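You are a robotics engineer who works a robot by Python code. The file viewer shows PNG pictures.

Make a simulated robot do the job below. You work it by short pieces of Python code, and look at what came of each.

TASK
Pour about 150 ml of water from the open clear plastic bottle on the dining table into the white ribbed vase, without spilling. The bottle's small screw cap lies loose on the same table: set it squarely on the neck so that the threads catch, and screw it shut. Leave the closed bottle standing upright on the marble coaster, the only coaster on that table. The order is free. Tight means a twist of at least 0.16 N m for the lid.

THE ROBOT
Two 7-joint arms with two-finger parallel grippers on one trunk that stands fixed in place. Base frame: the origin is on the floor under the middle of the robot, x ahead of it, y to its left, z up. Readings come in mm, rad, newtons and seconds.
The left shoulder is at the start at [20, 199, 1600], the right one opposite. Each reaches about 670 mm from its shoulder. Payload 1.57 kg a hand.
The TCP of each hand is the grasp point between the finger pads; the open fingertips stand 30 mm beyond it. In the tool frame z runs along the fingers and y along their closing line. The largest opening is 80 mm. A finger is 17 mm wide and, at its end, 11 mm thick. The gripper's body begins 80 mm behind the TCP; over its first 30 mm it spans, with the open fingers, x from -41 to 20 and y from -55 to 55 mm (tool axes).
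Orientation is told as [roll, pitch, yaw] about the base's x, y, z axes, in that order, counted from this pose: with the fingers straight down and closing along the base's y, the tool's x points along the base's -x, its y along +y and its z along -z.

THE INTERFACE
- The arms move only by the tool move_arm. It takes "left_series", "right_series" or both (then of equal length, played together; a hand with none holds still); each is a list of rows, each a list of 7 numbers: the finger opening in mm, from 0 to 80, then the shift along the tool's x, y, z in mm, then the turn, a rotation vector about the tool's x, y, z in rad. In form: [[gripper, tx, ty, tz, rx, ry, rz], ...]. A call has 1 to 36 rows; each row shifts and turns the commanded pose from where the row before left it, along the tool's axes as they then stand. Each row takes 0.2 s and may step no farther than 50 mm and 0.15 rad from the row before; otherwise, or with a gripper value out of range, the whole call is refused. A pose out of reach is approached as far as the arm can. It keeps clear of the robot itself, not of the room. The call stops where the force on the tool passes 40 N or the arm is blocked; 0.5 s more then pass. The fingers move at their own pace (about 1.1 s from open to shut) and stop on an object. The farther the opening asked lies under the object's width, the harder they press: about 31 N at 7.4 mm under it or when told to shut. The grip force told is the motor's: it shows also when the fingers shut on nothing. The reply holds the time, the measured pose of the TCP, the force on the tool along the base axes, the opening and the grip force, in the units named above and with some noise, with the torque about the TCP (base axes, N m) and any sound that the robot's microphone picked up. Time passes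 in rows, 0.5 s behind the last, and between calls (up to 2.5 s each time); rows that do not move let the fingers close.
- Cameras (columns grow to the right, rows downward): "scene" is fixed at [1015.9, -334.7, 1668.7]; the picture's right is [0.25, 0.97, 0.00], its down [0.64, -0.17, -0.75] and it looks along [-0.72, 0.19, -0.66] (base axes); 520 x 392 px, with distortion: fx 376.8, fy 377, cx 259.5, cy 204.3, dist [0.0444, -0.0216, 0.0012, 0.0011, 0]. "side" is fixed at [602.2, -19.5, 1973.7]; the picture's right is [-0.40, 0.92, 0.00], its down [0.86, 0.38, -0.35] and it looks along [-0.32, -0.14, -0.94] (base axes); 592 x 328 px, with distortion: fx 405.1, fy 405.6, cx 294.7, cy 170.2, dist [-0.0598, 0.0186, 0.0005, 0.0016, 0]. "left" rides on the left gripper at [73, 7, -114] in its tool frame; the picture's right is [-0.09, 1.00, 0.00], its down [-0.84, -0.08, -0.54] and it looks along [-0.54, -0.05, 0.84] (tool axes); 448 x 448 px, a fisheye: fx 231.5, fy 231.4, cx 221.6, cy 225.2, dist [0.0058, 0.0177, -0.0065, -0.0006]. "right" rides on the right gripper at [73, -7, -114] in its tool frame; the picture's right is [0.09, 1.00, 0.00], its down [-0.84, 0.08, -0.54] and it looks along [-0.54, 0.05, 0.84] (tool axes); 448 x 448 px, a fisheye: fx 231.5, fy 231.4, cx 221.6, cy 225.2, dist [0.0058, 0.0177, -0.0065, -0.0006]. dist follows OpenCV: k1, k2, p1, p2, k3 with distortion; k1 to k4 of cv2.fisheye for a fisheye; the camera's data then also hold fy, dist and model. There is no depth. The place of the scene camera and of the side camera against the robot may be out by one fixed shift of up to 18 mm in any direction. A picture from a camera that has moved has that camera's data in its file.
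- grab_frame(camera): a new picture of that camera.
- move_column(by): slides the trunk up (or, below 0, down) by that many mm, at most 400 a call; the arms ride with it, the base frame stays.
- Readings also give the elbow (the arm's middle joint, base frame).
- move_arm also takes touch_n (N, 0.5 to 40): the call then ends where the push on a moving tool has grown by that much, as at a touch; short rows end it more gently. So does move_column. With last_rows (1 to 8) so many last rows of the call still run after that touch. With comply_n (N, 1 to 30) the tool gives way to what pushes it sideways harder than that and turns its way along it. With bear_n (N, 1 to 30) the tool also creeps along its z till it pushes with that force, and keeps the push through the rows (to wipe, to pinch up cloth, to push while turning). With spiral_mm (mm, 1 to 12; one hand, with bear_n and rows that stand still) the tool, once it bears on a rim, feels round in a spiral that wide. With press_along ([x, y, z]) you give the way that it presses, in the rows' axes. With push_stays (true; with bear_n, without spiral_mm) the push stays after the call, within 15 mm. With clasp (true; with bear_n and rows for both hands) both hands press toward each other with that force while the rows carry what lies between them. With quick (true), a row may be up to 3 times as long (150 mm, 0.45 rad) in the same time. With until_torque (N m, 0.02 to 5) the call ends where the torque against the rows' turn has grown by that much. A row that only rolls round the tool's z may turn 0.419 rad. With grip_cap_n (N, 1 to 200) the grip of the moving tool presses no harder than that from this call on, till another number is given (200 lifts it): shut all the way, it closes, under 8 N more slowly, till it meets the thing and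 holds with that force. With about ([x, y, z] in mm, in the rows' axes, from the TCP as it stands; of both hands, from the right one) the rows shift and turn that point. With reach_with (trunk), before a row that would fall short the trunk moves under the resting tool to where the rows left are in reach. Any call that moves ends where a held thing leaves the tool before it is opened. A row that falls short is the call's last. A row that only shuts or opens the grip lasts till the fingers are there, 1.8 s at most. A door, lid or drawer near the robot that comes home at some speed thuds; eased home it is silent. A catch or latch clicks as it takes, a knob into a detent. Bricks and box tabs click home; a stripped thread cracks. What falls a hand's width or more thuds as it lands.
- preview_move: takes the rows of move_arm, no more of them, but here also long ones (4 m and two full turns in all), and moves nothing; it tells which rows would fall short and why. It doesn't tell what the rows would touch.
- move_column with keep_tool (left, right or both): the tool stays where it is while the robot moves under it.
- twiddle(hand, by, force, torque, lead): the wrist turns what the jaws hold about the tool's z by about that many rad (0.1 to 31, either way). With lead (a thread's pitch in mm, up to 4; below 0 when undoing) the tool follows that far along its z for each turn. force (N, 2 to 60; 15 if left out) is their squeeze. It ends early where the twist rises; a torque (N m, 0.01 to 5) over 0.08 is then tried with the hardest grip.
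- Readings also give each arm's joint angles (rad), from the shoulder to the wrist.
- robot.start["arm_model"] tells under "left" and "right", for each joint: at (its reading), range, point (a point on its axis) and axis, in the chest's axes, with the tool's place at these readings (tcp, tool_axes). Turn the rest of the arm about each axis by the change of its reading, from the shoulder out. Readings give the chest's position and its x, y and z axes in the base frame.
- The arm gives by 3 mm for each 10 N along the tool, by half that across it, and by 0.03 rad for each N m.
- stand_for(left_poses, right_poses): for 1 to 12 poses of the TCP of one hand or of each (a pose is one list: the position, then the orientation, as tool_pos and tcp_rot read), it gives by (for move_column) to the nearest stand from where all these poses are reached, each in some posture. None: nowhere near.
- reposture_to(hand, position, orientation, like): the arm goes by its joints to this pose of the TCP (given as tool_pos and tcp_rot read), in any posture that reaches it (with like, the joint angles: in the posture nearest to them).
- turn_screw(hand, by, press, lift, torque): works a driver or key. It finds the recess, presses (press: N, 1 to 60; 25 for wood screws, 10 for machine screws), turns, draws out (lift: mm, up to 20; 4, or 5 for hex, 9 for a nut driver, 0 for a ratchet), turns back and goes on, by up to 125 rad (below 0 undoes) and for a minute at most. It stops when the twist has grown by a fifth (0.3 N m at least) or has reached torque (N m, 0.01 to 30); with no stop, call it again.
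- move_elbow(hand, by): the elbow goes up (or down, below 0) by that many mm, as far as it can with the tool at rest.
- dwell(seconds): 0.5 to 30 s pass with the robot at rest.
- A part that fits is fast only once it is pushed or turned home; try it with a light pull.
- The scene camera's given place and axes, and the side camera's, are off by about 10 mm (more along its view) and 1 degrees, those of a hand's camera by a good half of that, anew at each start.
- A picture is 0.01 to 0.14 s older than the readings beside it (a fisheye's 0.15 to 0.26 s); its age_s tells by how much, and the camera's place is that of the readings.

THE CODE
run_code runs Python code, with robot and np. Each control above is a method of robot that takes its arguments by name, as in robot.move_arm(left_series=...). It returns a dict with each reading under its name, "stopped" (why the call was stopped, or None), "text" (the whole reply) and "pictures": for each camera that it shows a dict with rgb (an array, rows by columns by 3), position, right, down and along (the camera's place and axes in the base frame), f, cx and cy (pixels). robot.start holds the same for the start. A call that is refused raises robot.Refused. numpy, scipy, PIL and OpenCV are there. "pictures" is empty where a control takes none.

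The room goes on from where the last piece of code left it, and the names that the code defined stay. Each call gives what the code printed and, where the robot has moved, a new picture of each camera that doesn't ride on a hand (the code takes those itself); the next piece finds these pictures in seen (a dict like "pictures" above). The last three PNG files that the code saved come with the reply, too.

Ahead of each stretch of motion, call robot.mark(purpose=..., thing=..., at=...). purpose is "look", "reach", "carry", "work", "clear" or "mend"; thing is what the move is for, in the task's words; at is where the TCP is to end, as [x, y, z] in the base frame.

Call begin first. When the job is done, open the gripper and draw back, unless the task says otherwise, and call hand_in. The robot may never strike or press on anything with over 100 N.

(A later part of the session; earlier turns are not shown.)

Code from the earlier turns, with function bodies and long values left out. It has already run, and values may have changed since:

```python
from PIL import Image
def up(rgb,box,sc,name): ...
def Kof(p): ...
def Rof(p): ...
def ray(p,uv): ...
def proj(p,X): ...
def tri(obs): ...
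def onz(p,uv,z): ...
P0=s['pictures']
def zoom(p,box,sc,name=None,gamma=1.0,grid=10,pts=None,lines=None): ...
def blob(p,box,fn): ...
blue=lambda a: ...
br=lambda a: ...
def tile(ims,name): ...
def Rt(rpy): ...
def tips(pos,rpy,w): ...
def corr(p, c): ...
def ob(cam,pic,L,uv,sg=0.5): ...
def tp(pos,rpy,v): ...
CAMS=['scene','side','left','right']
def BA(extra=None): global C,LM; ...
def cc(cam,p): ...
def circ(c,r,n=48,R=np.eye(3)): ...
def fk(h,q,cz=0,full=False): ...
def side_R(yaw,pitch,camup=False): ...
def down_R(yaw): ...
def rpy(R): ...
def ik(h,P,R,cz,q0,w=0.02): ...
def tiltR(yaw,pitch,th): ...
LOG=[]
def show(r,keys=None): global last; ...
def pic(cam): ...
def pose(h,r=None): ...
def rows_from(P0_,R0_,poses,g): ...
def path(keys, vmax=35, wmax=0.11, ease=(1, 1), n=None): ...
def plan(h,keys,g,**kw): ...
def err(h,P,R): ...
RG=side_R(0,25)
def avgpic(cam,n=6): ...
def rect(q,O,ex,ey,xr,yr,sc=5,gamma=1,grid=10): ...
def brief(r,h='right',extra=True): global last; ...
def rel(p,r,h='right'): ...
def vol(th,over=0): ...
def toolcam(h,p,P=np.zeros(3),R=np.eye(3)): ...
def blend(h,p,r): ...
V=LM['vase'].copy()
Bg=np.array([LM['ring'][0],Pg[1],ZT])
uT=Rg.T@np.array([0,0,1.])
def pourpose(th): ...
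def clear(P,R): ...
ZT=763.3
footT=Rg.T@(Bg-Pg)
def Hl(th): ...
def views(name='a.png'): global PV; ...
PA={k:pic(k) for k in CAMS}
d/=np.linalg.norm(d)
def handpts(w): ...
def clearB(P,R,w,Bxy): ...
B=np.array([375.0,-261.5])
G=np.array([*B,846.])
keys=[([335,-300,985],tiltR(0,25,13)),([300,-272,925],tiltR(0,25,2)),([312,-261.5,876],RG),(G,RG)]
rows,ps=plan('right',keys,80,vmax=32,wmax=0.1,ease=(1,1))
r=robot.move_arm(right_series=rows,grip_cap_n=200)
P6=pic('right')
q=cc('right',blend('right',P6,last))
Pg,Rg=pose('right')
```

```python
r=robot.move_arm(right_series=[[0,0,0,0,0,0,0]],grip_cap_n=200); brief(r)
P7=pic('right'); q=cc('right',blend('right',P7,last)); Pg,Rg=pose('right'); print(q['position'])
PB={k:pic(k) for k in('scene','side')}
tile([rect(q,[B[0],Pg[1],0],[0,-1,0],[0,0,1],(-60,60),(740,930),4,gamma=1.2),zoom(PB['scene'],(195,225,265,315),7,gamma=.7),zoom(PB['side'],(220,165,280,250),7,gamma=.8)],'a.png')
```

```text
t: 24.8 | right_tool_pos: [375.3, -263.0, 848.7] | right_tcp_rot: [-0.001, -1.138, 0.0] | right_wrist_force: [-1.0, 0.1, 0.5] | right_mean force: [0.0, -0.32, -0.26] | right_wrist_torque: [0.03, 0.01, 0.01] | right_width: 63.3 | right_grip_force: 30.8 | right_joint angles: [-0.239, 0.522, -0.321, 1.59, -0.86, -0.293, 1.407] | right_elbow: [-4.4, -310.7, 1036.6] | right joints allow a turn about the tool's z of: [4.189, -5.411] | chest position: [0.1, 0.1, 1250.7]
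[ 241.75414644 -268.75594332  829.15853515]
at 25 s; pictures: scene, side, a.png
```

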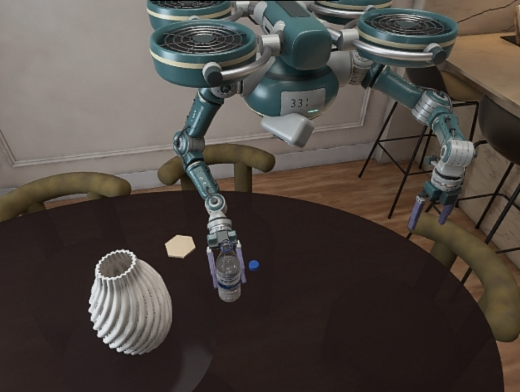

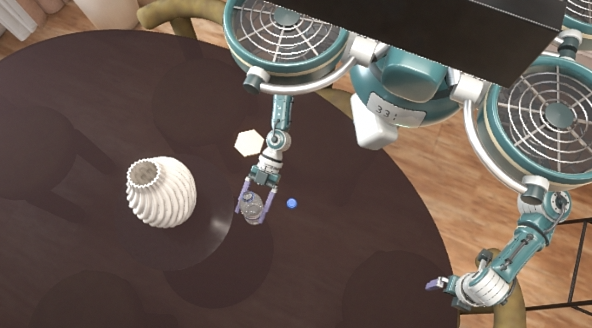

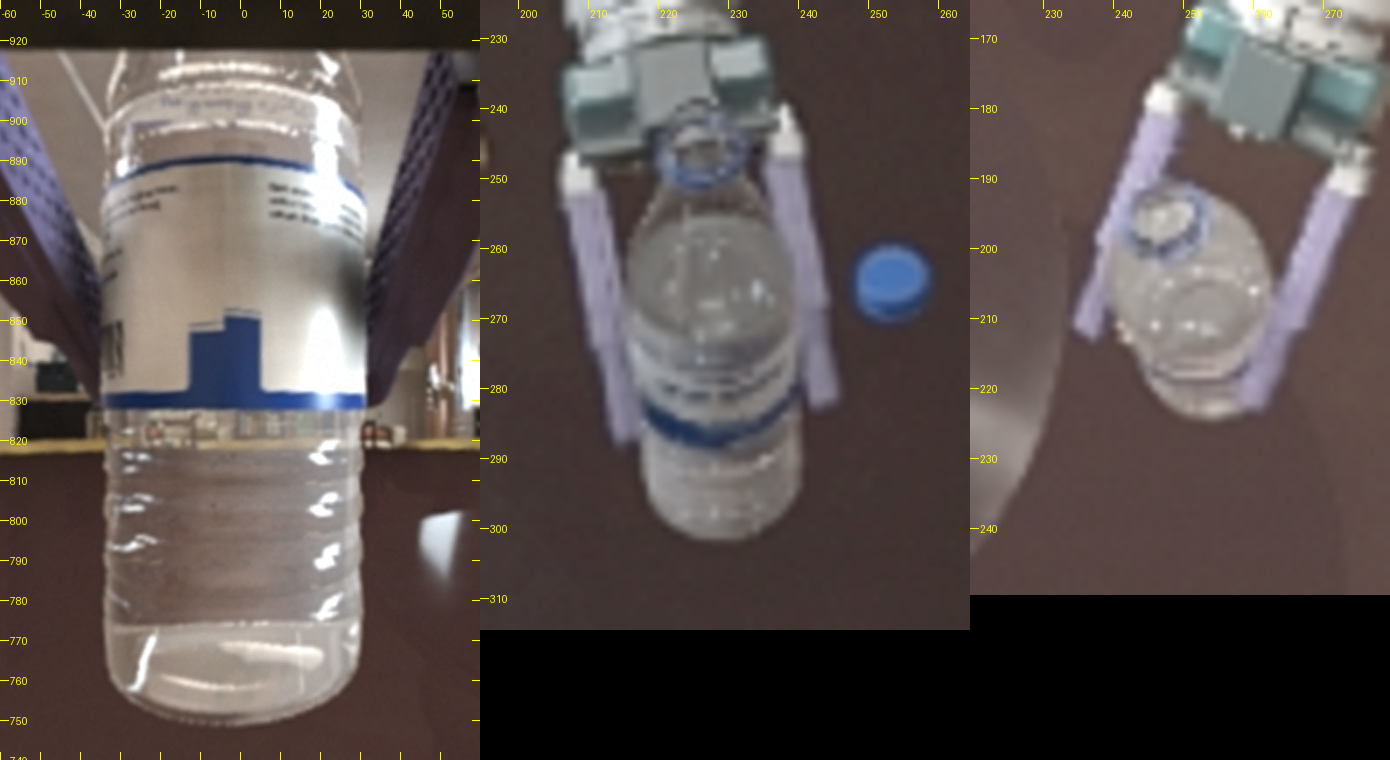

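```python
Pg=np.array([376.0,-262.3,848.7]); Rg=RG.copy(); Bg=np.array([375.0,-262.3,ZT])
footT=Rg.T@(Bg-Pg); uT=Rg.T@np.array([0,0,1.]); lipT=Rg.T@(Bg+[0,-11.5,213.5]-Pg)
robot.mark(purpose='carry',thing='plastic bottle',at=pourpose(70)[0].round().tolist())
rows=[[0,*(uT*d),0,0,0] for d in(5,10,10,5)]
r=robot.move_arm(right_series=rows); brief(r)
r=robot.dwell(seconds=4); brief(r); W1=r
P8=pic('right')
tile([zoom(P7,(140,50,310,340),3,grid=20),zoom(P8,(140,50,310,340),3,grid=20)],'a.png')
```

```text
t: 26.1 | right_tool_pos: [375.7, -260.7, 877.9] | right_tcp_rot: [-0.005, -1.134, 0.003] | right_wrist_force: [0.4, -0.2, -3.5] | right_wrist_torque: [0.01, 0.0, -0.02] | right_width: 63.3 | right_grip_force: 31.4 | right_joint angles: [-0.248, 0.651, -0.386, 1.759, -0.688, -0.433, 1.34] | right_elbow: [-6.1, -335.7, 1054.7] | right joints allow a turn about the tool's z of: [3.84, -5.236] | chest position: [-0.1, 0.2, 1250.7]
t: 30.1 | right_tool_pos: [375.7, -260.7, 877.8] | right_tcp_rot: [-0.003, -1.134, 0.002] | right_wrist_force: [0.8, -0.5, -3.3] | right_mean force: [0.01, 0.05, -3.7] | right_wrist_torque: [0.02, -0.01, -0.01] | right_width: 63.3 | right_grip_force: 30.7 | right_joint angles: [-0.248, 0.649, -0.384, 1.758, -0.689, -0.433, 1.34] | right_elbow: [-6.1, -335.7, 1054.7] | chest position: [-0.1, 0.2, 1250.7]
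at 30 s; pictures: scene, side, a.png
```

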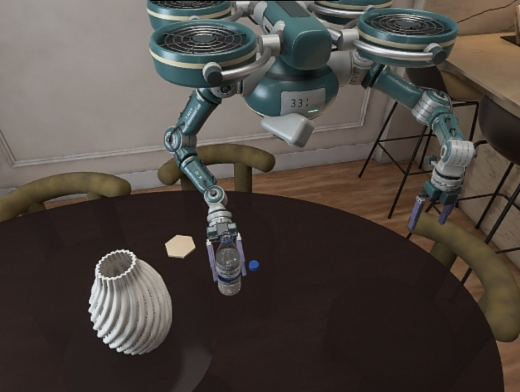

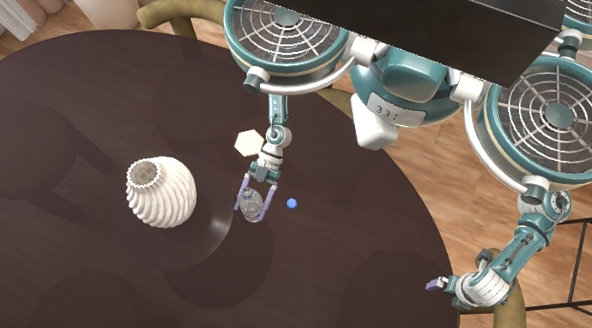

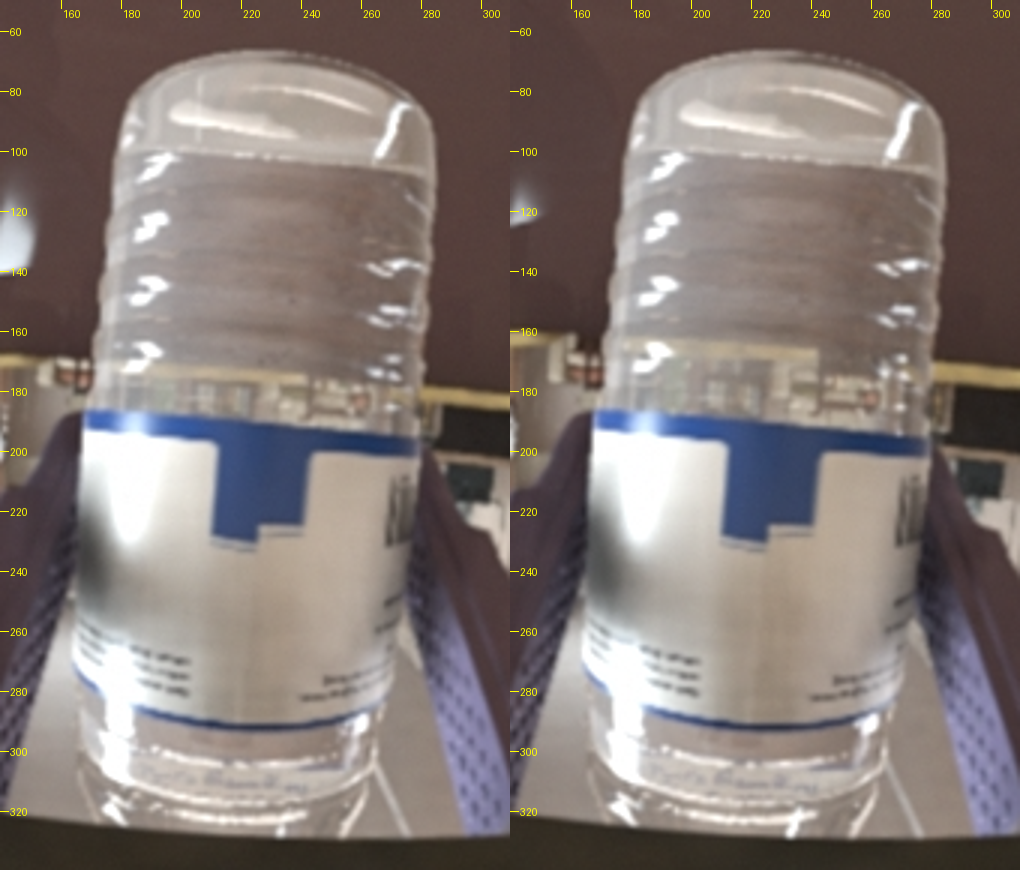

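```python
keys=[([384,-272,925],tiltR(0,25,2)),([410,-315,990],tiltR(0,25,25)),([436,-362,1036],tiltR(0,25,53)),pourpose(70)]
rows,ps=plan('right',keys,0,vmax=22,wmax=0.075,ease=(2,2))
cl=[float(clear(*x)) for x in ps]; print(len(rows),cl)
pv=robot.preview_move(right_series=rows)['text']; print(pv)
assert min(cl)>9 and 'every row' in pv
r=robot.move_arm(right_series=rows); brief(r); err('right',*pourpose(70))
if not r['stopped']:
    r=robot.dwell(seconds=4); brief(r); W2=r
views()
```

```text
23 [101.2, 99.3, 97.4, 94.4, 89.8, 84.2, 78.6, 74.0, 70.1, 67.0, 64.7, 62.6, 60.1, 56.7, 49.7, 41.7, 34.6, 28.2, 22.4, 18.0, 14.8, 12.6, 11.5]
every row is in reach
t: 35.2 | right_tool_pos: [446.1, -376.6, 1046.0] | right_tcp_rot: [1.416, -0.32, -1.111] | right_wrist_force: [-0.5, 0.7, -4.3] | right_wrist_torque: [-0.06, 0.02, -0.03] | right_width: 63.3 | right_grip_force: 31.0 | right_joint angles: [0.202, 1.269, -0.583, 1.342, 0.232, 0.531, 2.227] | right_elbow: [58.2, -419.2, 1173.9] | right joints allow a turn about the tool's z of: [0.873, -6.109] | chest position: [-0.1, 0.3, 1250.6]
right pos err [-0.2  1.  -1.7] rot err [-0.0052 -0.0003 -0.0015]
t: 39.3 | right_tool_pos: [446.0, -376.7, 1046.1] | right_tcp_rot: [1.416, -0.32, -1.111] | right_wrist_force: [-0.1, -0.4, -4.8] | right_mean force: [0.18, -0.03, -3.92] | right_wrist_torque: [-0.03, 0.0, -0.03] | right_width: 63.3 | right_grip_force: 30.7 | right_joint angles: [0.202, 1.271, -0.583, 1.342, 0.232, 0.529, 2.225] | right_elbow: [58.2, -419.2, 1173.9] | chest position: [-0.1, 0.3, 1250.5]
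at 39 s; pictures: scene, side, a.png, b.png
```

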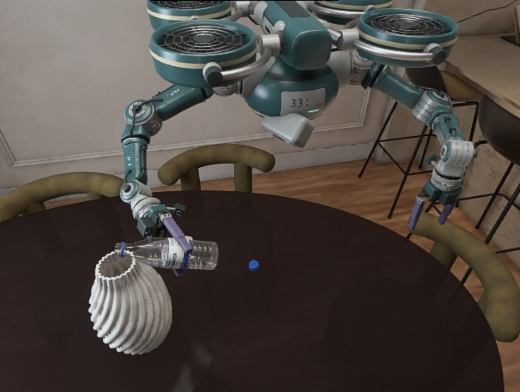

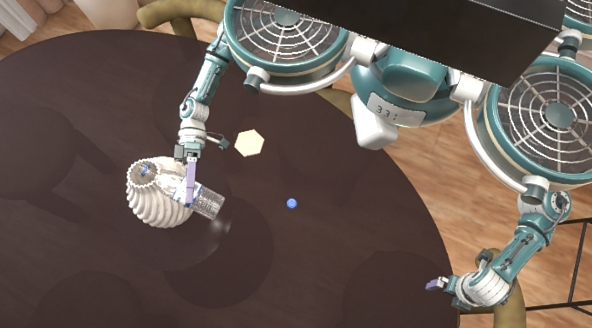

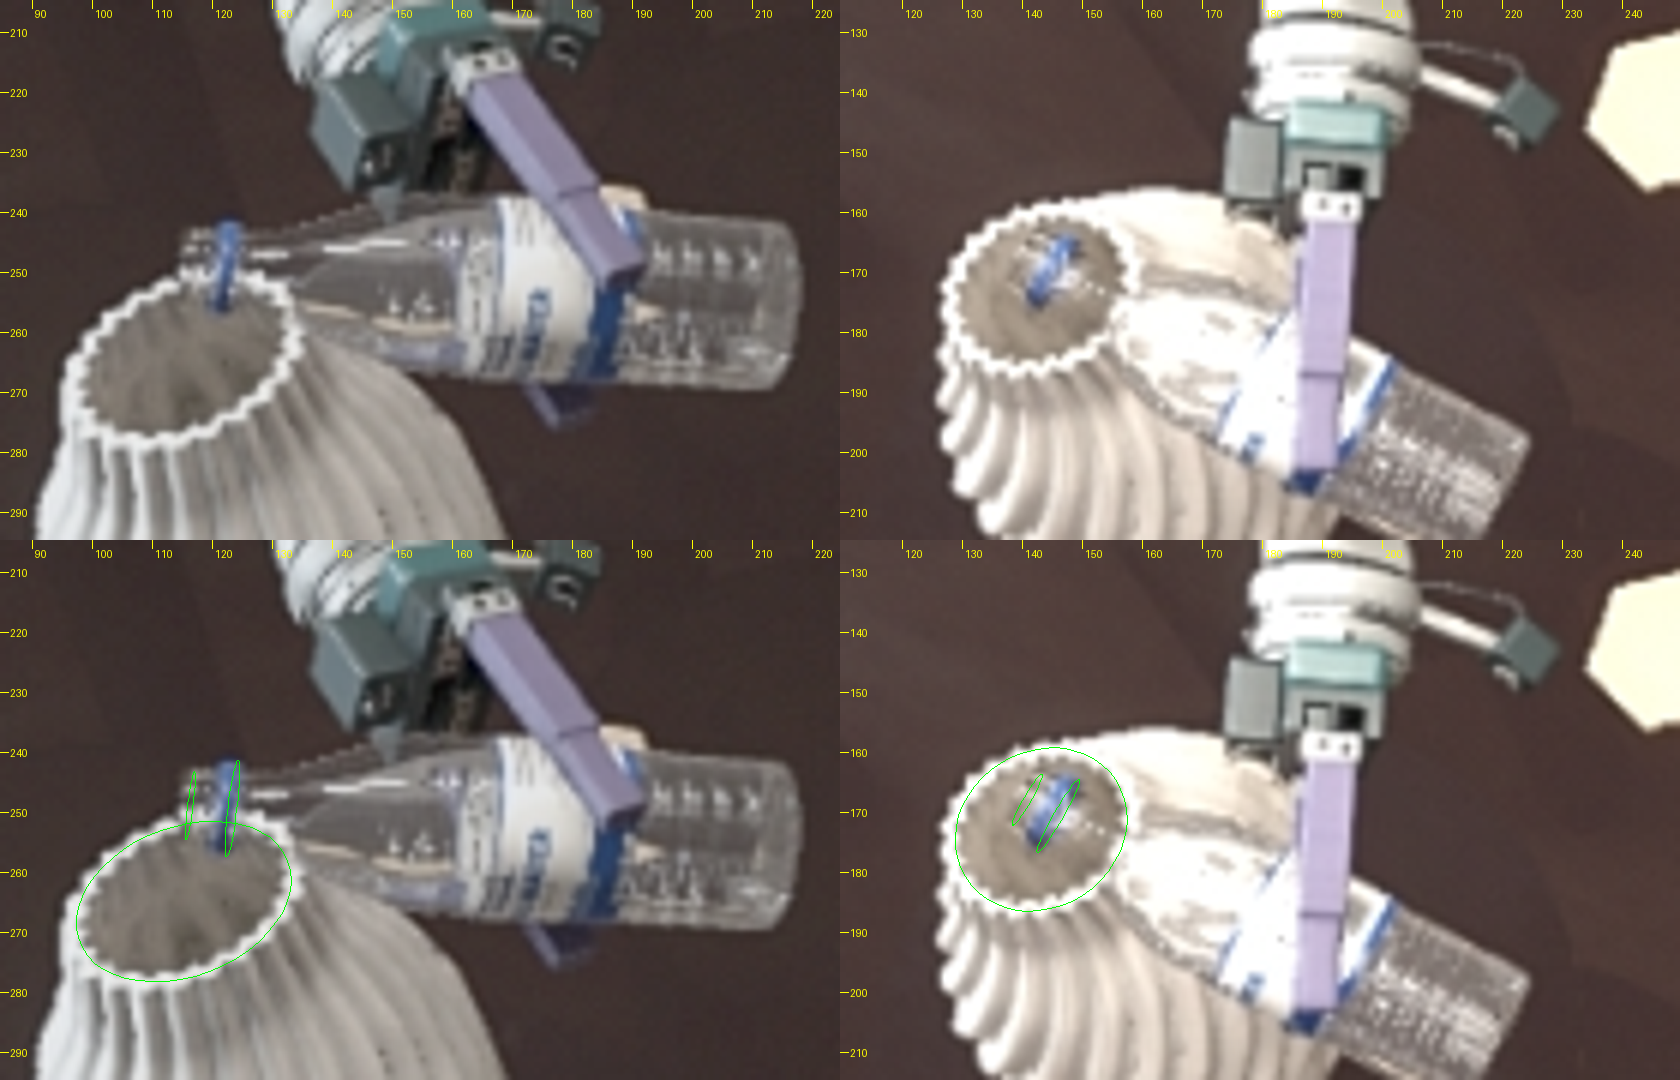

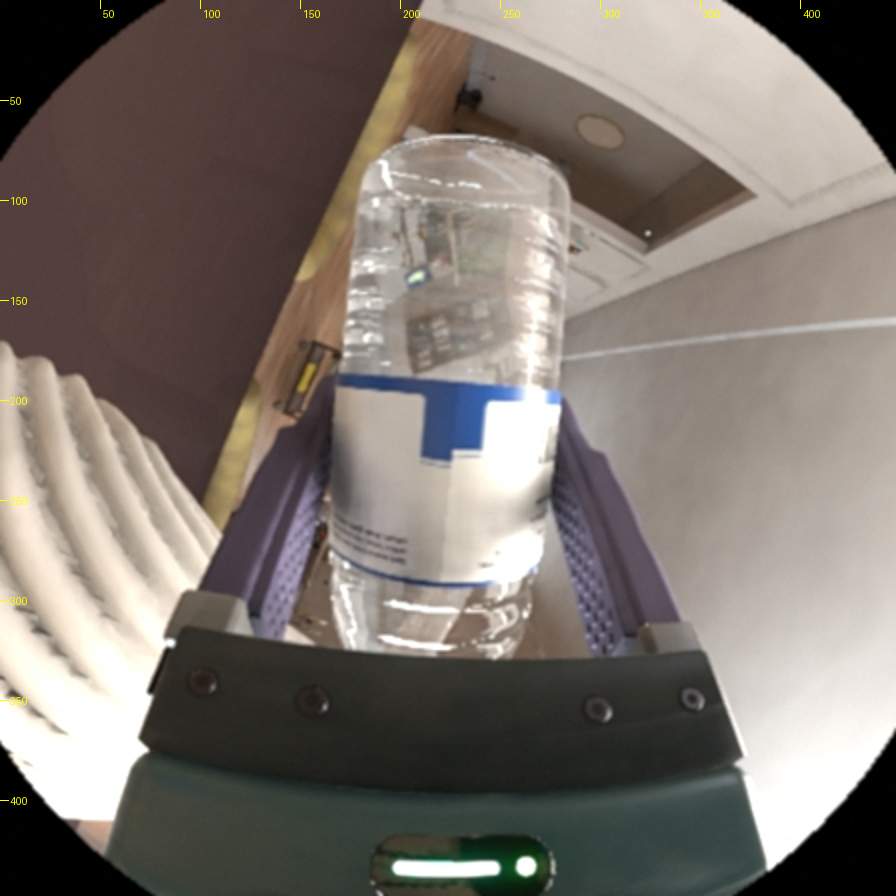

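```python
r=robot.dwell(seconds=10); brief(r); W3=r
print([(x['t'],x.get('left_mean force'),x.get('right_mean force')) for x in LOG if 'right_mean force' in x])
TH=70
def tilt(ths):
    global TH
    P,R=pourpose(TH); rows=rows_from(P,R,[pourpose(t) for t in ths],0)
    r=robot.move_arm(right_series=rows); TH=ths[-1]; LOG.append(r); global last; last=r
    P,R=pose('right'); u=R@uT
    print('t',r['t'],'tilt %.1f'%np.degrees(np.arccos(u[2])),'lip-V',(P+R@lipT-V).round(1),'F',r['right_wrist_force'],'stop',r['stopped'],[l for l in r['text'].split('\n') if 'sound' in l or 'hear' in l or 'micro' in l])
    return r
WL=[]
def weigh(sec):
    r=robot.dwell(seconds=sec); LOG.append(r); global last; last=r
    P,R=pose('right'); u=R@uT; WL.append((r['t'],sec,TH,-r['right_mean force'][2]))
    print('t',r['t'],'tilt %.1f'%np.degrees(np.arccos(u[2])),'mean',r['right_mean force'],[l for l in r['text'].split('\n') if 'sound' in l or 'hear' in l or 'micro' in l]); return r
robot.mark(purpose='work',thing='pour water into the white ribbed vase',at=pourpose(85)[0].round().tolist())
tilt([71,73,75,77,78.5,80,81,82,82.8,83.4,83.8,84])
PS=[pic('scene')]
weigh(2); PS.append(pic('scene')); weigh(2)
tile([zoom(p,(90,215,225,290),6,gamma=.75) for p in PS],'c.png')
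views()
```

```text
t: 49.3 | right_tool_pos: [446.0, -376.7, 1046.1] | right_tcp_rot: [1.416, -0.32, -1.111] | right_wrist_force: [0.9, -0.4, -3.3] | right_mean force: [0.07, 0.01, -3.85] | right_wrist_torque: [-0.03, 0.02, -0.02] | right_width: 63.3 | right_grip_force: 31.0 | right_joint angles: [0.202, 1.271, -0.583, 1.342, 0.232, 0.529, 2.225] | right_elbow: [58.2, -419.2, 1173.9] | chest position: [-0.1, 0.3, 1250.5]
[(11.4, [-0.06, -0.07, 0.01], [-0.08, -0.08, -0.01]), (20.9, [-0.05, -0.03, -0.03], [-0.02, -0.01, 0.16]), (24.8, [0.12, 0.16, -0.08], [0.0, -0.32, -0.26]), (30.1, [0.0, 0.19, 0.05], [0.01, 0.05, -3.7]), (39.3, [0.02, 0.06, 0.04], [0.18, -0.03, -3.92]), (49.3, [-0.05, -0.06, 0.01], [0.07, 0.01, -3.85])]
t 52.1 tilt 83.8 lip-V [ 0.1  5.9 23.7] F [-0.2, 0.0, -3.2] stop None []
t 54.5 tilt 83.7 mean [0.02, 0.01, -3.47] []
t 56.9 tilt 83.7 mean [-0.09, -0.03, -3.24] []
at 58 s; pictures: scene, side, c.png, a.png, b.png
```

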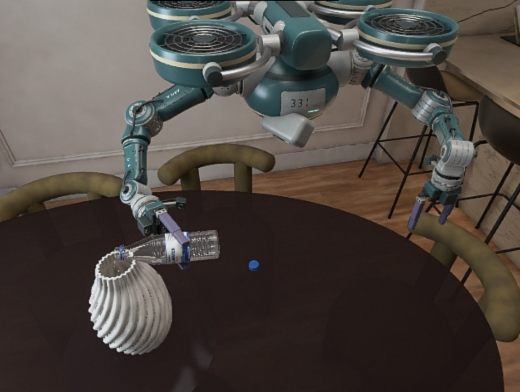

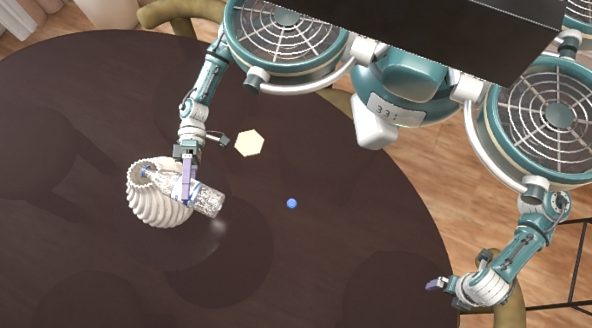

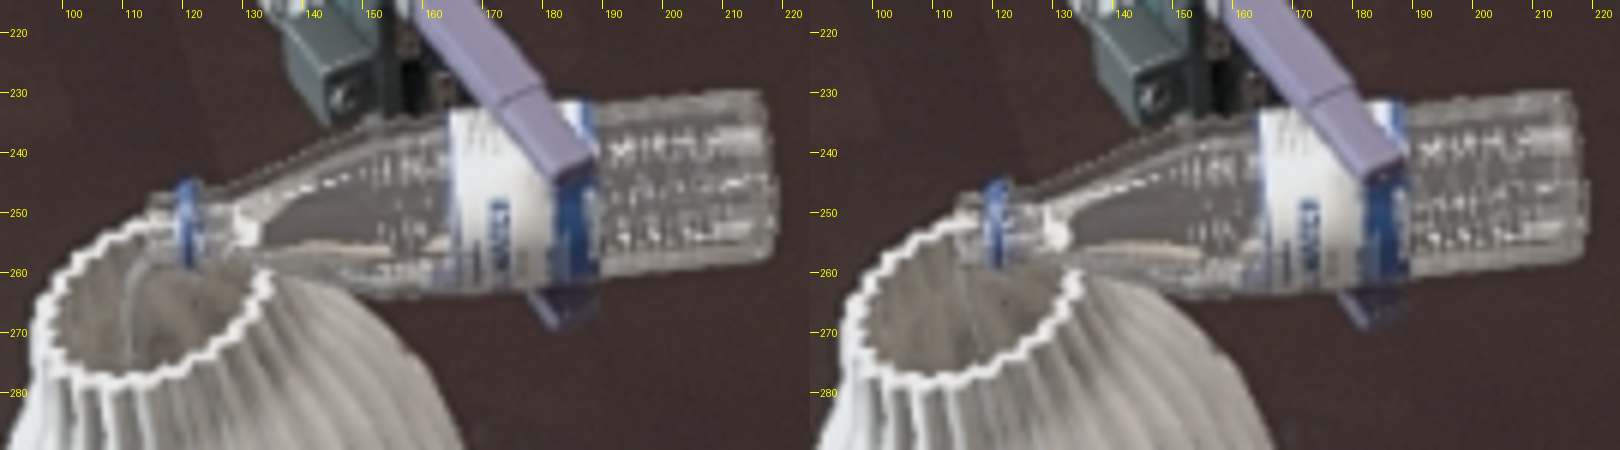

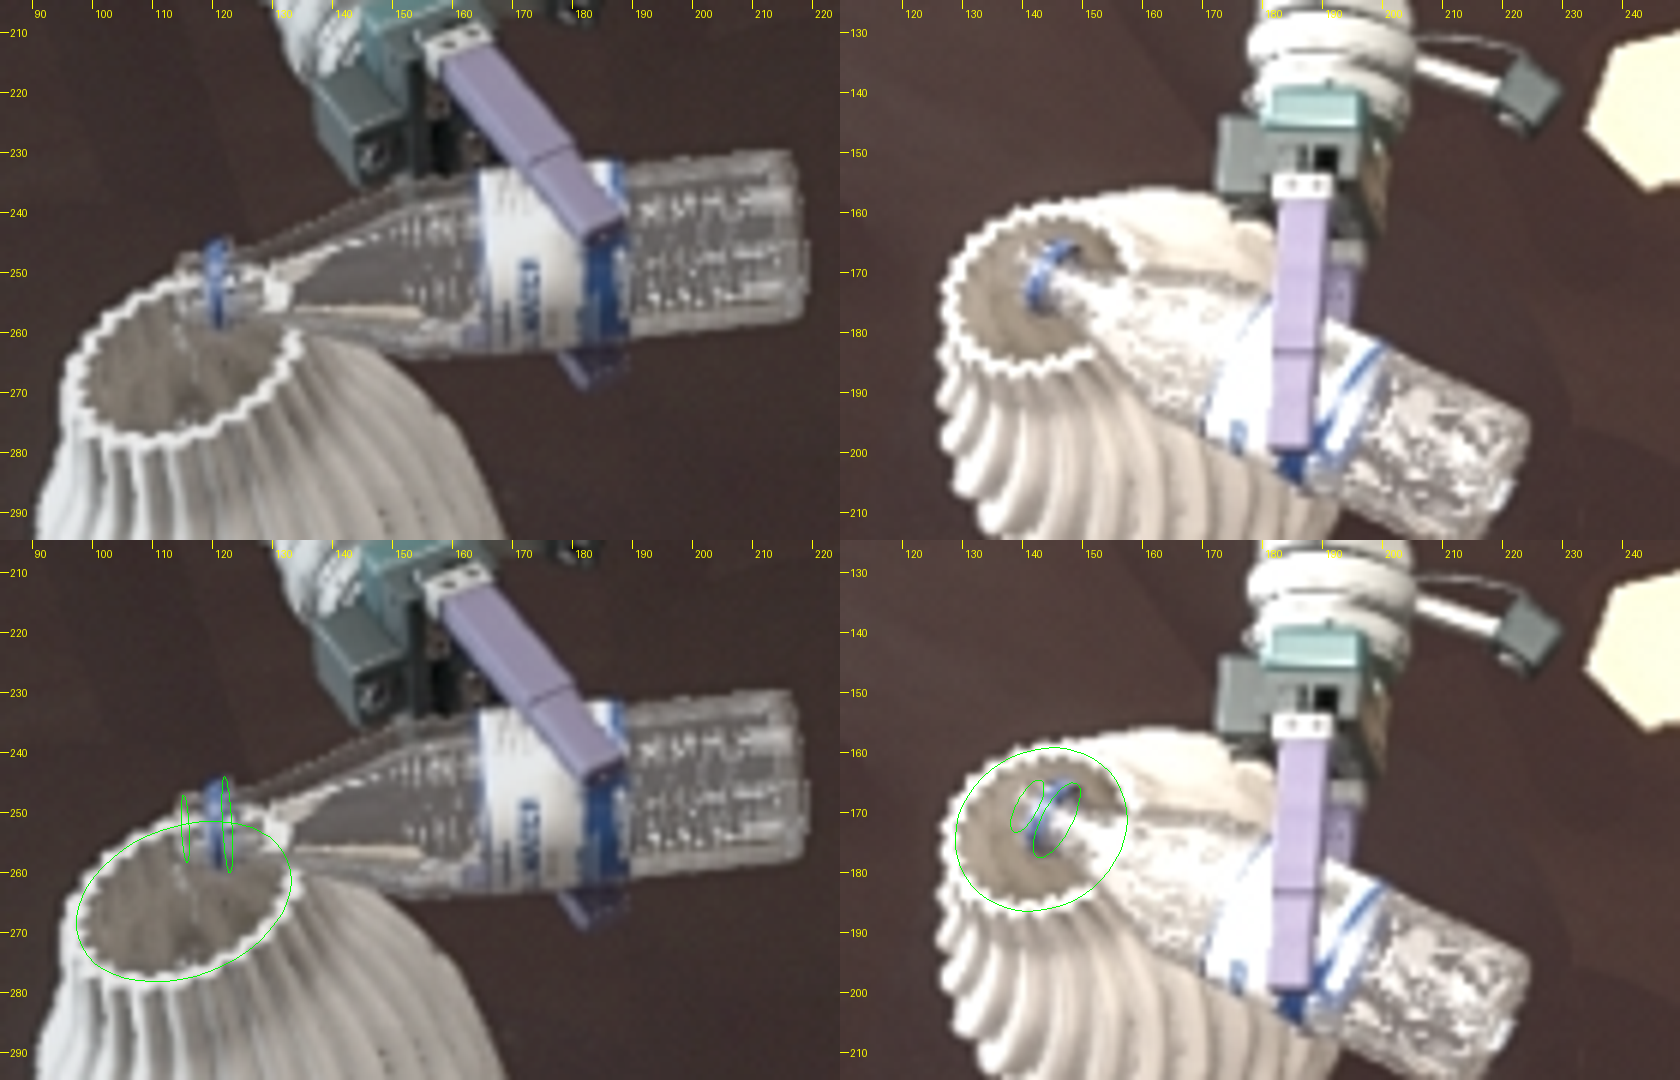

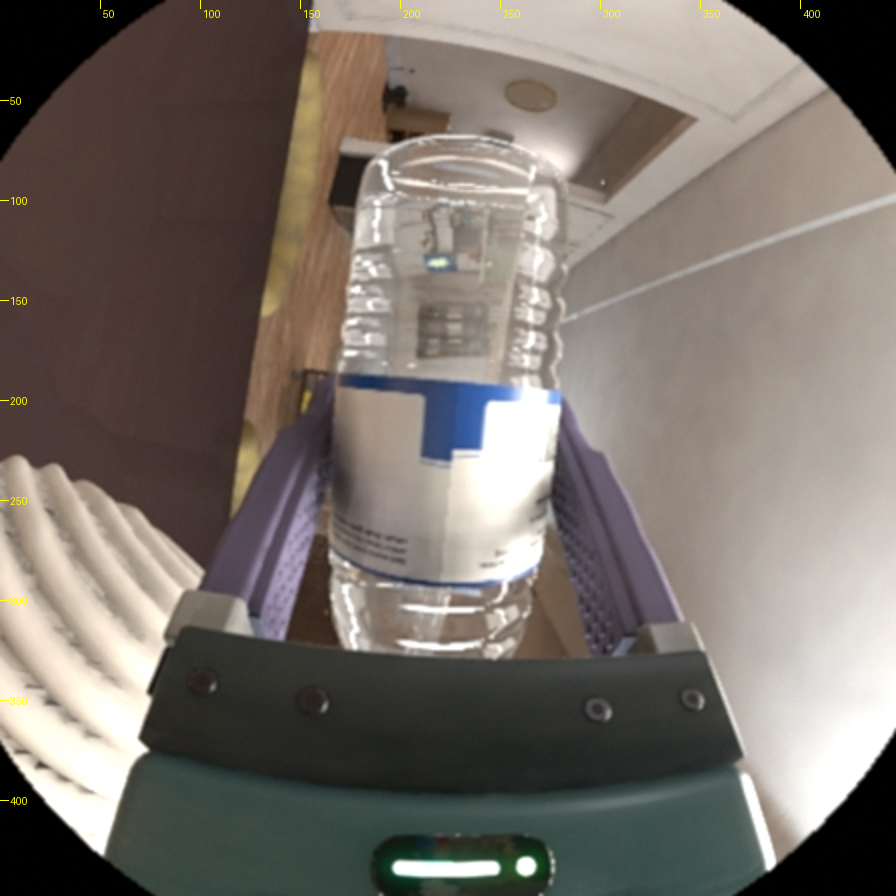

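```python
tilt([84.4,84.9,85.4,85.9,86.3,86.7,87])
PS=[pic('scene')]
weigh(2); PS.append(pic('scene')); weigh(3); PS.append(pic('scene'))
tile([zoom(p,(90,215,180,290),6,gamma=.75) for p in PS],'c.png')
```

```text
t 62.9 tilt 86.9 lip-V [-0.1  5.7 22.2] F [0.1, 0.8, -3.7] stop None []
t 65.3 tilt 86.9 mean [-0.04, 0.16, -2.55] []
t 68.7 tilt 86.9 mean [0.02, 0.05, -2.6] []
at 69 s; pictures: scene, side, c.png
```

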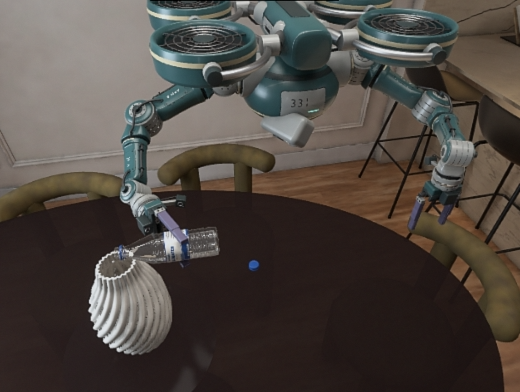

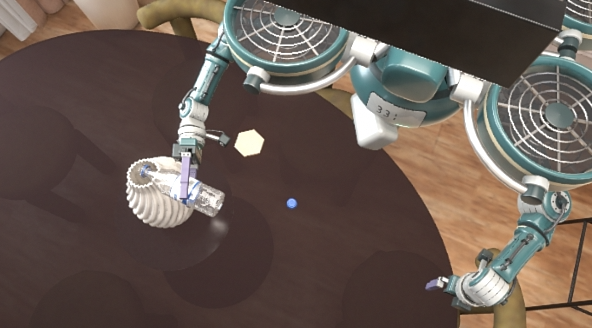

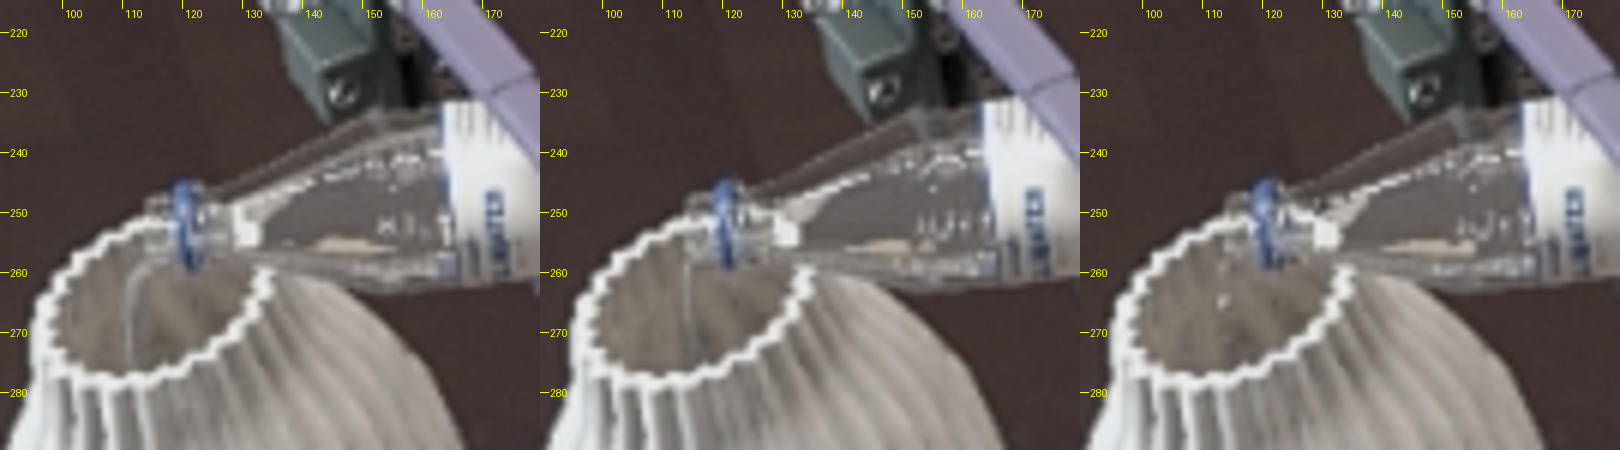

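```python
weigh(10)
views()
```

```text
t 82.0 tilt 86.9 mean [0.05, -0.05, -2.3] []
at 82 s; pictures: scene, side, a.png, b.png
```

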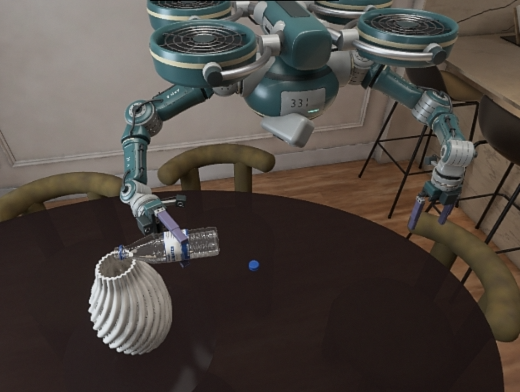

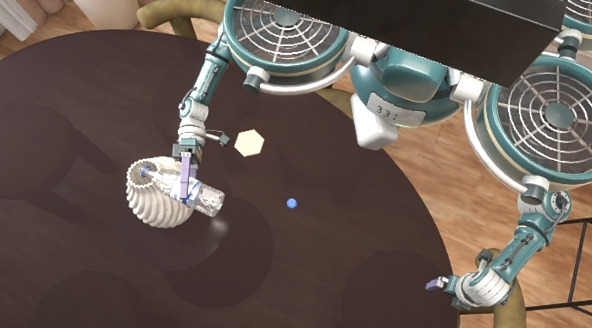

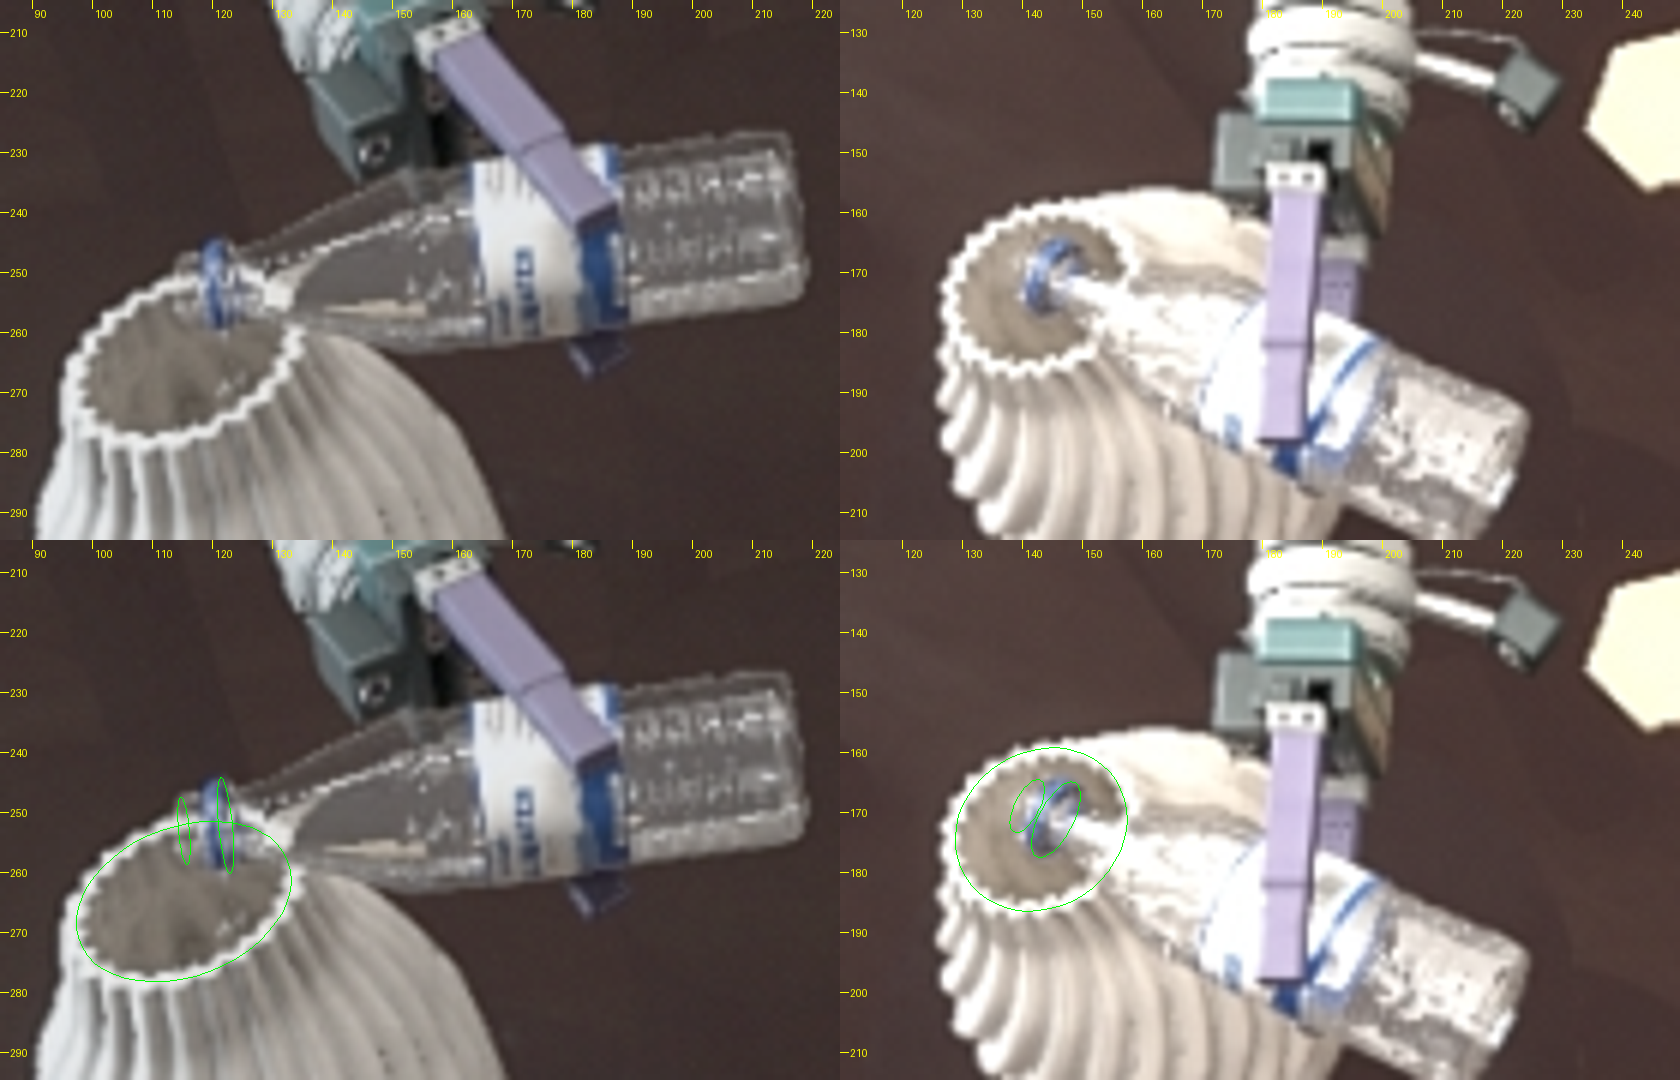

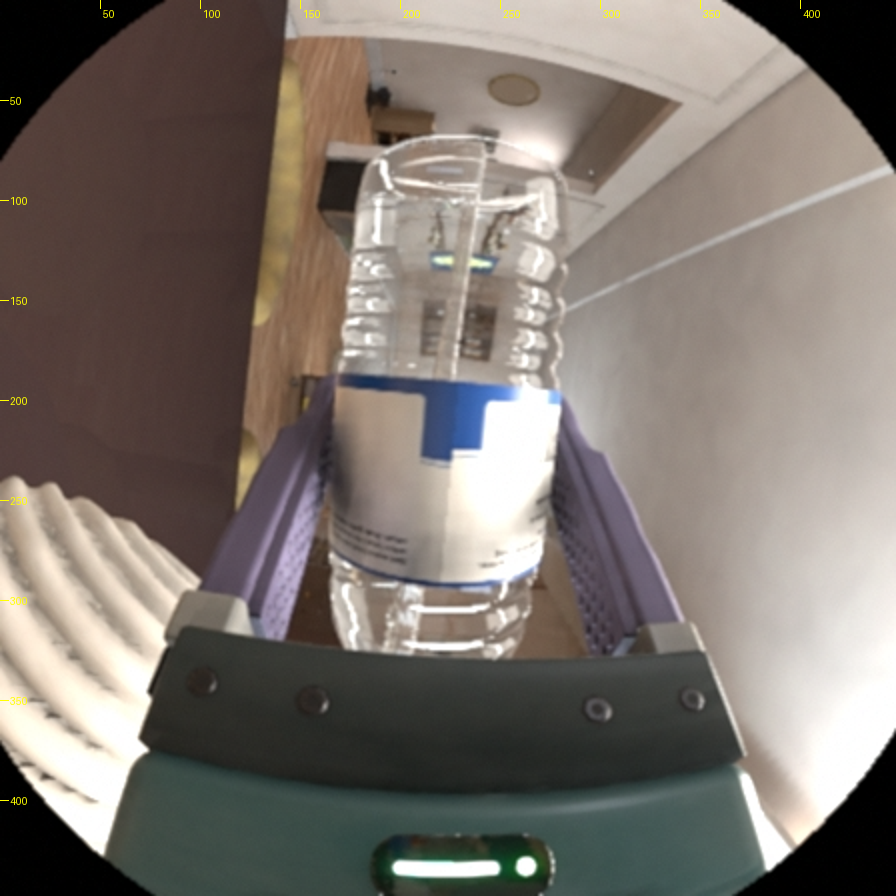

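```python
p=pic('right'); qt=corr(toolcam('right',p),C['right'])
zoom(p,(165,55,295,335),4,'a.png',grid=10,gamma=1.4)
P,R=pose('right'); upT=R.T@np.array([0,0,1.])
def hit(uv,r_=30.7):
    d=ray(qt,uv); o_=qt['position']-footT; dp=d-uT*(d@uT); op=o_-uT*(o_@uT)
    a,b,c=dp@dp,2*dp@op,op@op-r_**2; D=np.sqrt(b*b-4*a*c)
    return [qt['position']+d*t for t in((-b-D)/2/a,(-b+D)/2/a)]
lip_in=footT+212.5*uT+np.array([0,-10.5,0])
for uv in[(240,90),(235,130),(230,170),(227,186),(209,300)]:
    X=hit(uv)[0]; ov=(X-lip_in)@upT; print(uv,'h',round((X-footT)@uT),'over lip',round(ov,1),'vol',round(vol(86.9,ov)))
print(vol(86.9))
```

```text
(240, 90) h 18 over lip 1.8 vol 217
(235, 130) h 38 over lip 2.1 vol 220
(230, 170) h 56 over lip 2.4 vol 223
(227, 186) h 64 over lip 2.1 vol 220
(209, 300) h 118 over lip 1.1 vol 210
197.82583929684594
at 82 s; pictures: a.png
```

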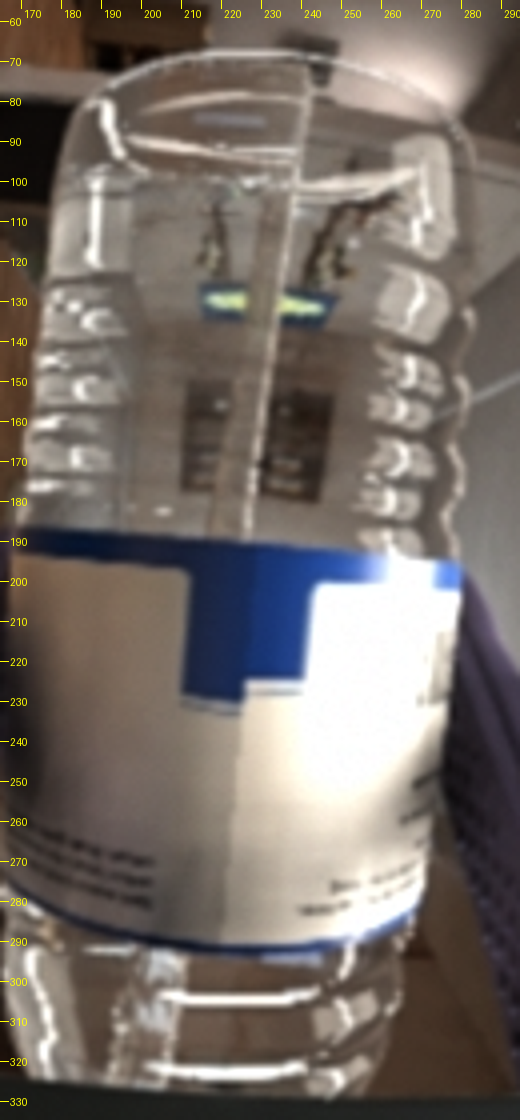

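```python
S=np.array([400,-65.]); RS=side_R(10,25)
PSd=np.array([*S,ZT])-RS@footT; print(PSd)
RL=side_R(-58,15,camup=True); GL=np.array([*S,883.])-8*RL[:,2]
waitL=GL-160*RL[:,2]
back=[pourpose(t) for t in(86.3,84.8,82.3,79,75)]
keys=[pourpose(70),([436,-360,1036],tiltR(0,25,52)),([418,-290,995],tiltR(2,25,24)),([406,-170,930],tiltR(6,25,3)),([*PSd[:2]+[0,-8],878],RS),(PSd+[0,0,7],RS)]
psR=back+path([back[-1]]+[(np.array(a,float),b) for a,b in keys],vmax=24,wmax=0.08,ease=(0,2))
rowsR=rows_from(*pourpose(87),psR,0); N=len(rowsR)
PL,RL0=pose('left')
psL=path([(PL,RL0),(waitL,RL)],ease=(2,2),n=N); rowsL=rows_from(PL,RL0,psL,80)
print(N,[float(clear(*x)) for x in psR]); print(np.abs(np.array(rowsR)[:,1:4]).max(),np.linalg.norm(np.array(rowsL)[:,4:],axis=1).max())
q=np.array(last['left_joint angles'])
for P,R in psL[::3]+[psL[-1],(GL,RL)]:
    q,e,m,el=ik('left',P,R,1250.5,q); print(q.round(2),'%.1f %.2f'%(e,m),el.round(),R[:,2].round(2))
def mind(PR,RR,wR,PL,RL,wL):
    def pts(P,R,w): return np.vstack([handpts(w),[[45*np.cos(a),45*np.sin(a),z] for a in np.arange(0,6.28,.8) for z in(-130,-170,-210,-250)]])@R.T+P
    a,b=pts(PR,RR,wR),pts(PL,RL,wL); return float(np.linalg.norm(a[:,None]-b,axis=2).min().round())
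print([mind(*a,64,*b,80) for a,b in zip(psR,psL)])
print(robot.preview_move(right_series=rowsR,left_series=rowsL)['text'])
```

```text
[400.98480775 -64.82635182 848.7       ]
30 [15.2, 14.5, 13.5, 12.0, 11.4, 11.3, 14.9, 21.1, 28.9, 37.3, 46.4, 56.1, 64.9, 72.0, 80.2, 89.1, 101.1, 116.6, 134.3, 152.5, 170.3, 188.8, 208.7, 229.4, 250.5, 270.6, 283.1, 289.5, 292.4, 293.7]
21.61632277506951 0.09043468727710903
[ 1.25  0.87 -1.35  1.32  1.39 -1.49  0.45] 0.0 0.52 [ 187.  365. 1201.] [-0.   -0.01 -1.  ]
[ 1.29  0.86 -1.43  1.27  1.54 -1.45  0.53] 0.0 0.56 [ 189.  364. 1206.] [-0.05 -0.11 -0.99]
[ 1.25  0.86 -1.41  1.23  1.7  -1.42  0.66] 0.0 0.59 [ 188.  364. 1199.] [-0.09 -0.28 -0.96]
[ 1.14  0.88 -1.31  1.23  1.82 -1.38  0.8 ] 0.0 0.63 [ 179.  367. 1185.] [-0.1  -0.44 -0.89]
[ 0.98  0.91 -1.16  1.28  1.9  -1.3   0.96] 0.0 0.70 [ 164.  372. 1166.] [-0.07 -0.59 -0.8 ]
[ 0.75  0.92 -0.96  1.37  1.94 -1.2   1.12] 0.0 0.80 [ 141.  376. 1142.] [-0.   -0.72 -0.7 ]
[ 0.47  0.89 -0.72  1.48  1.94 -1.09  1.28] 0.0 0.92 [ 112.  374. 1113.] [ 0.1  -0.81 -0.58]
[ 0.19  0.8  -0.48  1.6   1.88 -0.96  1.44] 0.0 0.92 [  76.  362. 1082.] [ 0.23 -0.86 -0.46]
[-0.04  0.65 -0.33  1.7   1.8  -0.83  1.58] 0.0 0.81 [  38.  338. 1055.] [ 0.37 -0.86 -0.35]
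[-0.18  0.52 -0.27  1.76  1.74 -0.71  1.66] 0.0 0.75 [   7.  312. 1038.] [ 0.48 -0.83 -0.28]
[-0.22  0.47 -0.25  1.78  1.71 -0.7   1.68] 0.0 0.74 [  -2.  302. 1034.] [ 0.51 -0.82 -0.26]
[ 0.26  0.07 -0.55  1.1   1.72 -0.53  1.47] 0.0 0.47 [ 103.  201. 1025.] [ 0.51 -0.82 -0.26]
[571.0, 569.0, 565.0, 561.0, 557.0, 548.0, 536.0, 522.0, 508.0, 494.0, 480.0, 465.0, 447.0, 426.0, 405.0, 382.0, 358.0, 332.0, 306.0, 281.0, 256.0, 223.0, 190.0, 156.0, 124.0, 94.0, 71.0, 58.0, 51.0, 48.0]
every row is in reach
at 82 s; pictures: scene, side
```

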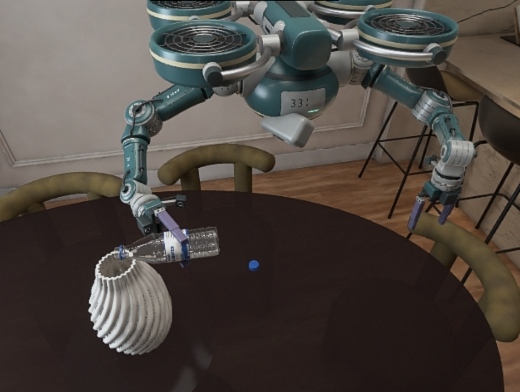

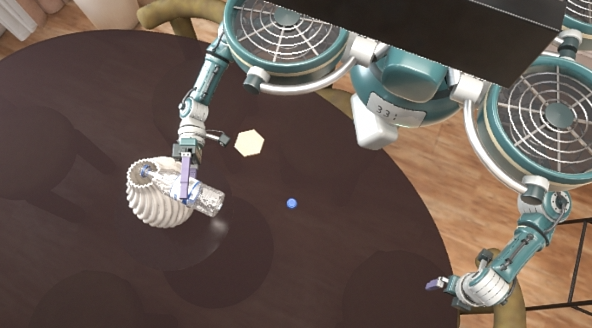

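```python
robot.mark(purpose='carry',thing='plastic bottle',at=PSd.round().tolist())
r=robot.move_arm(right_series=rowsR,left_series=rowsL); show(r); err('right',PSd+[0,0,7],RS); err('left',waitL,RL)
P9=pic('right'); P9l=pic('left')
tile([zoom(P9,(0,0,448,448),2,grid=50),zoom(P9l,(0,0,448,448),2,grid=50)],'a.png')
```

```text
t: 88.9
left_tool_pos: [315.3, 71.7, 925.1]
left_tcp_rot: [0.005, 1.308, 2.135]
left_wrist_force: [0.1, 1.1, 0.1]
left_wrist_torque: [0.0, 0.02, -0.02]
left_width: 79.9
left_grip_force: 0.1
left_joint angles: [-0.073, 0.735, -0.588, 1.777, 2.105, -0.401, 1.491]
left_elbow: [29.4, 345.7, 1063.4]
right_tool_pos: [401.1, -65.1, 855.3]
right_tcp_rot: [0.014, -1.133, 0.166]
right_wrist_force: [0.2, 0.4, -3.0]
right_wrist_torque: [-0.01, 0.01, -0.02]
right_width: 63.6
right_grip_force: 30.4
right_joint angles: [0.093, 0.262, -0.831, 1.478, -0.864, -0.606, 1.321]
right_elbow: [58.9, -240.1, 1016.1]
left joints allow a turn about the tool's z of: [4.712, -2.094]
right joints allow a turn about the tool's z of: [2.269, -5.411]
trunk travel left (down, up): [-625.0, 615.0]
chest position: [0.0, 0.2, 1250.4]
chest axes: [[1.0, 0.0, -0.0001], [0.0, 1.0, 0.0001], [0.0001, -0.0001, 1.0]]
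right pos err [ 0.1 -0.3 -0.4] rot err [0.0056 0.0024 0.0042]
left pos err [ 1.3 -0.9 -1.4] rot err [0.0002 0.0016 0.0009]
at 89 s; pictures: scene, side, a.png
```

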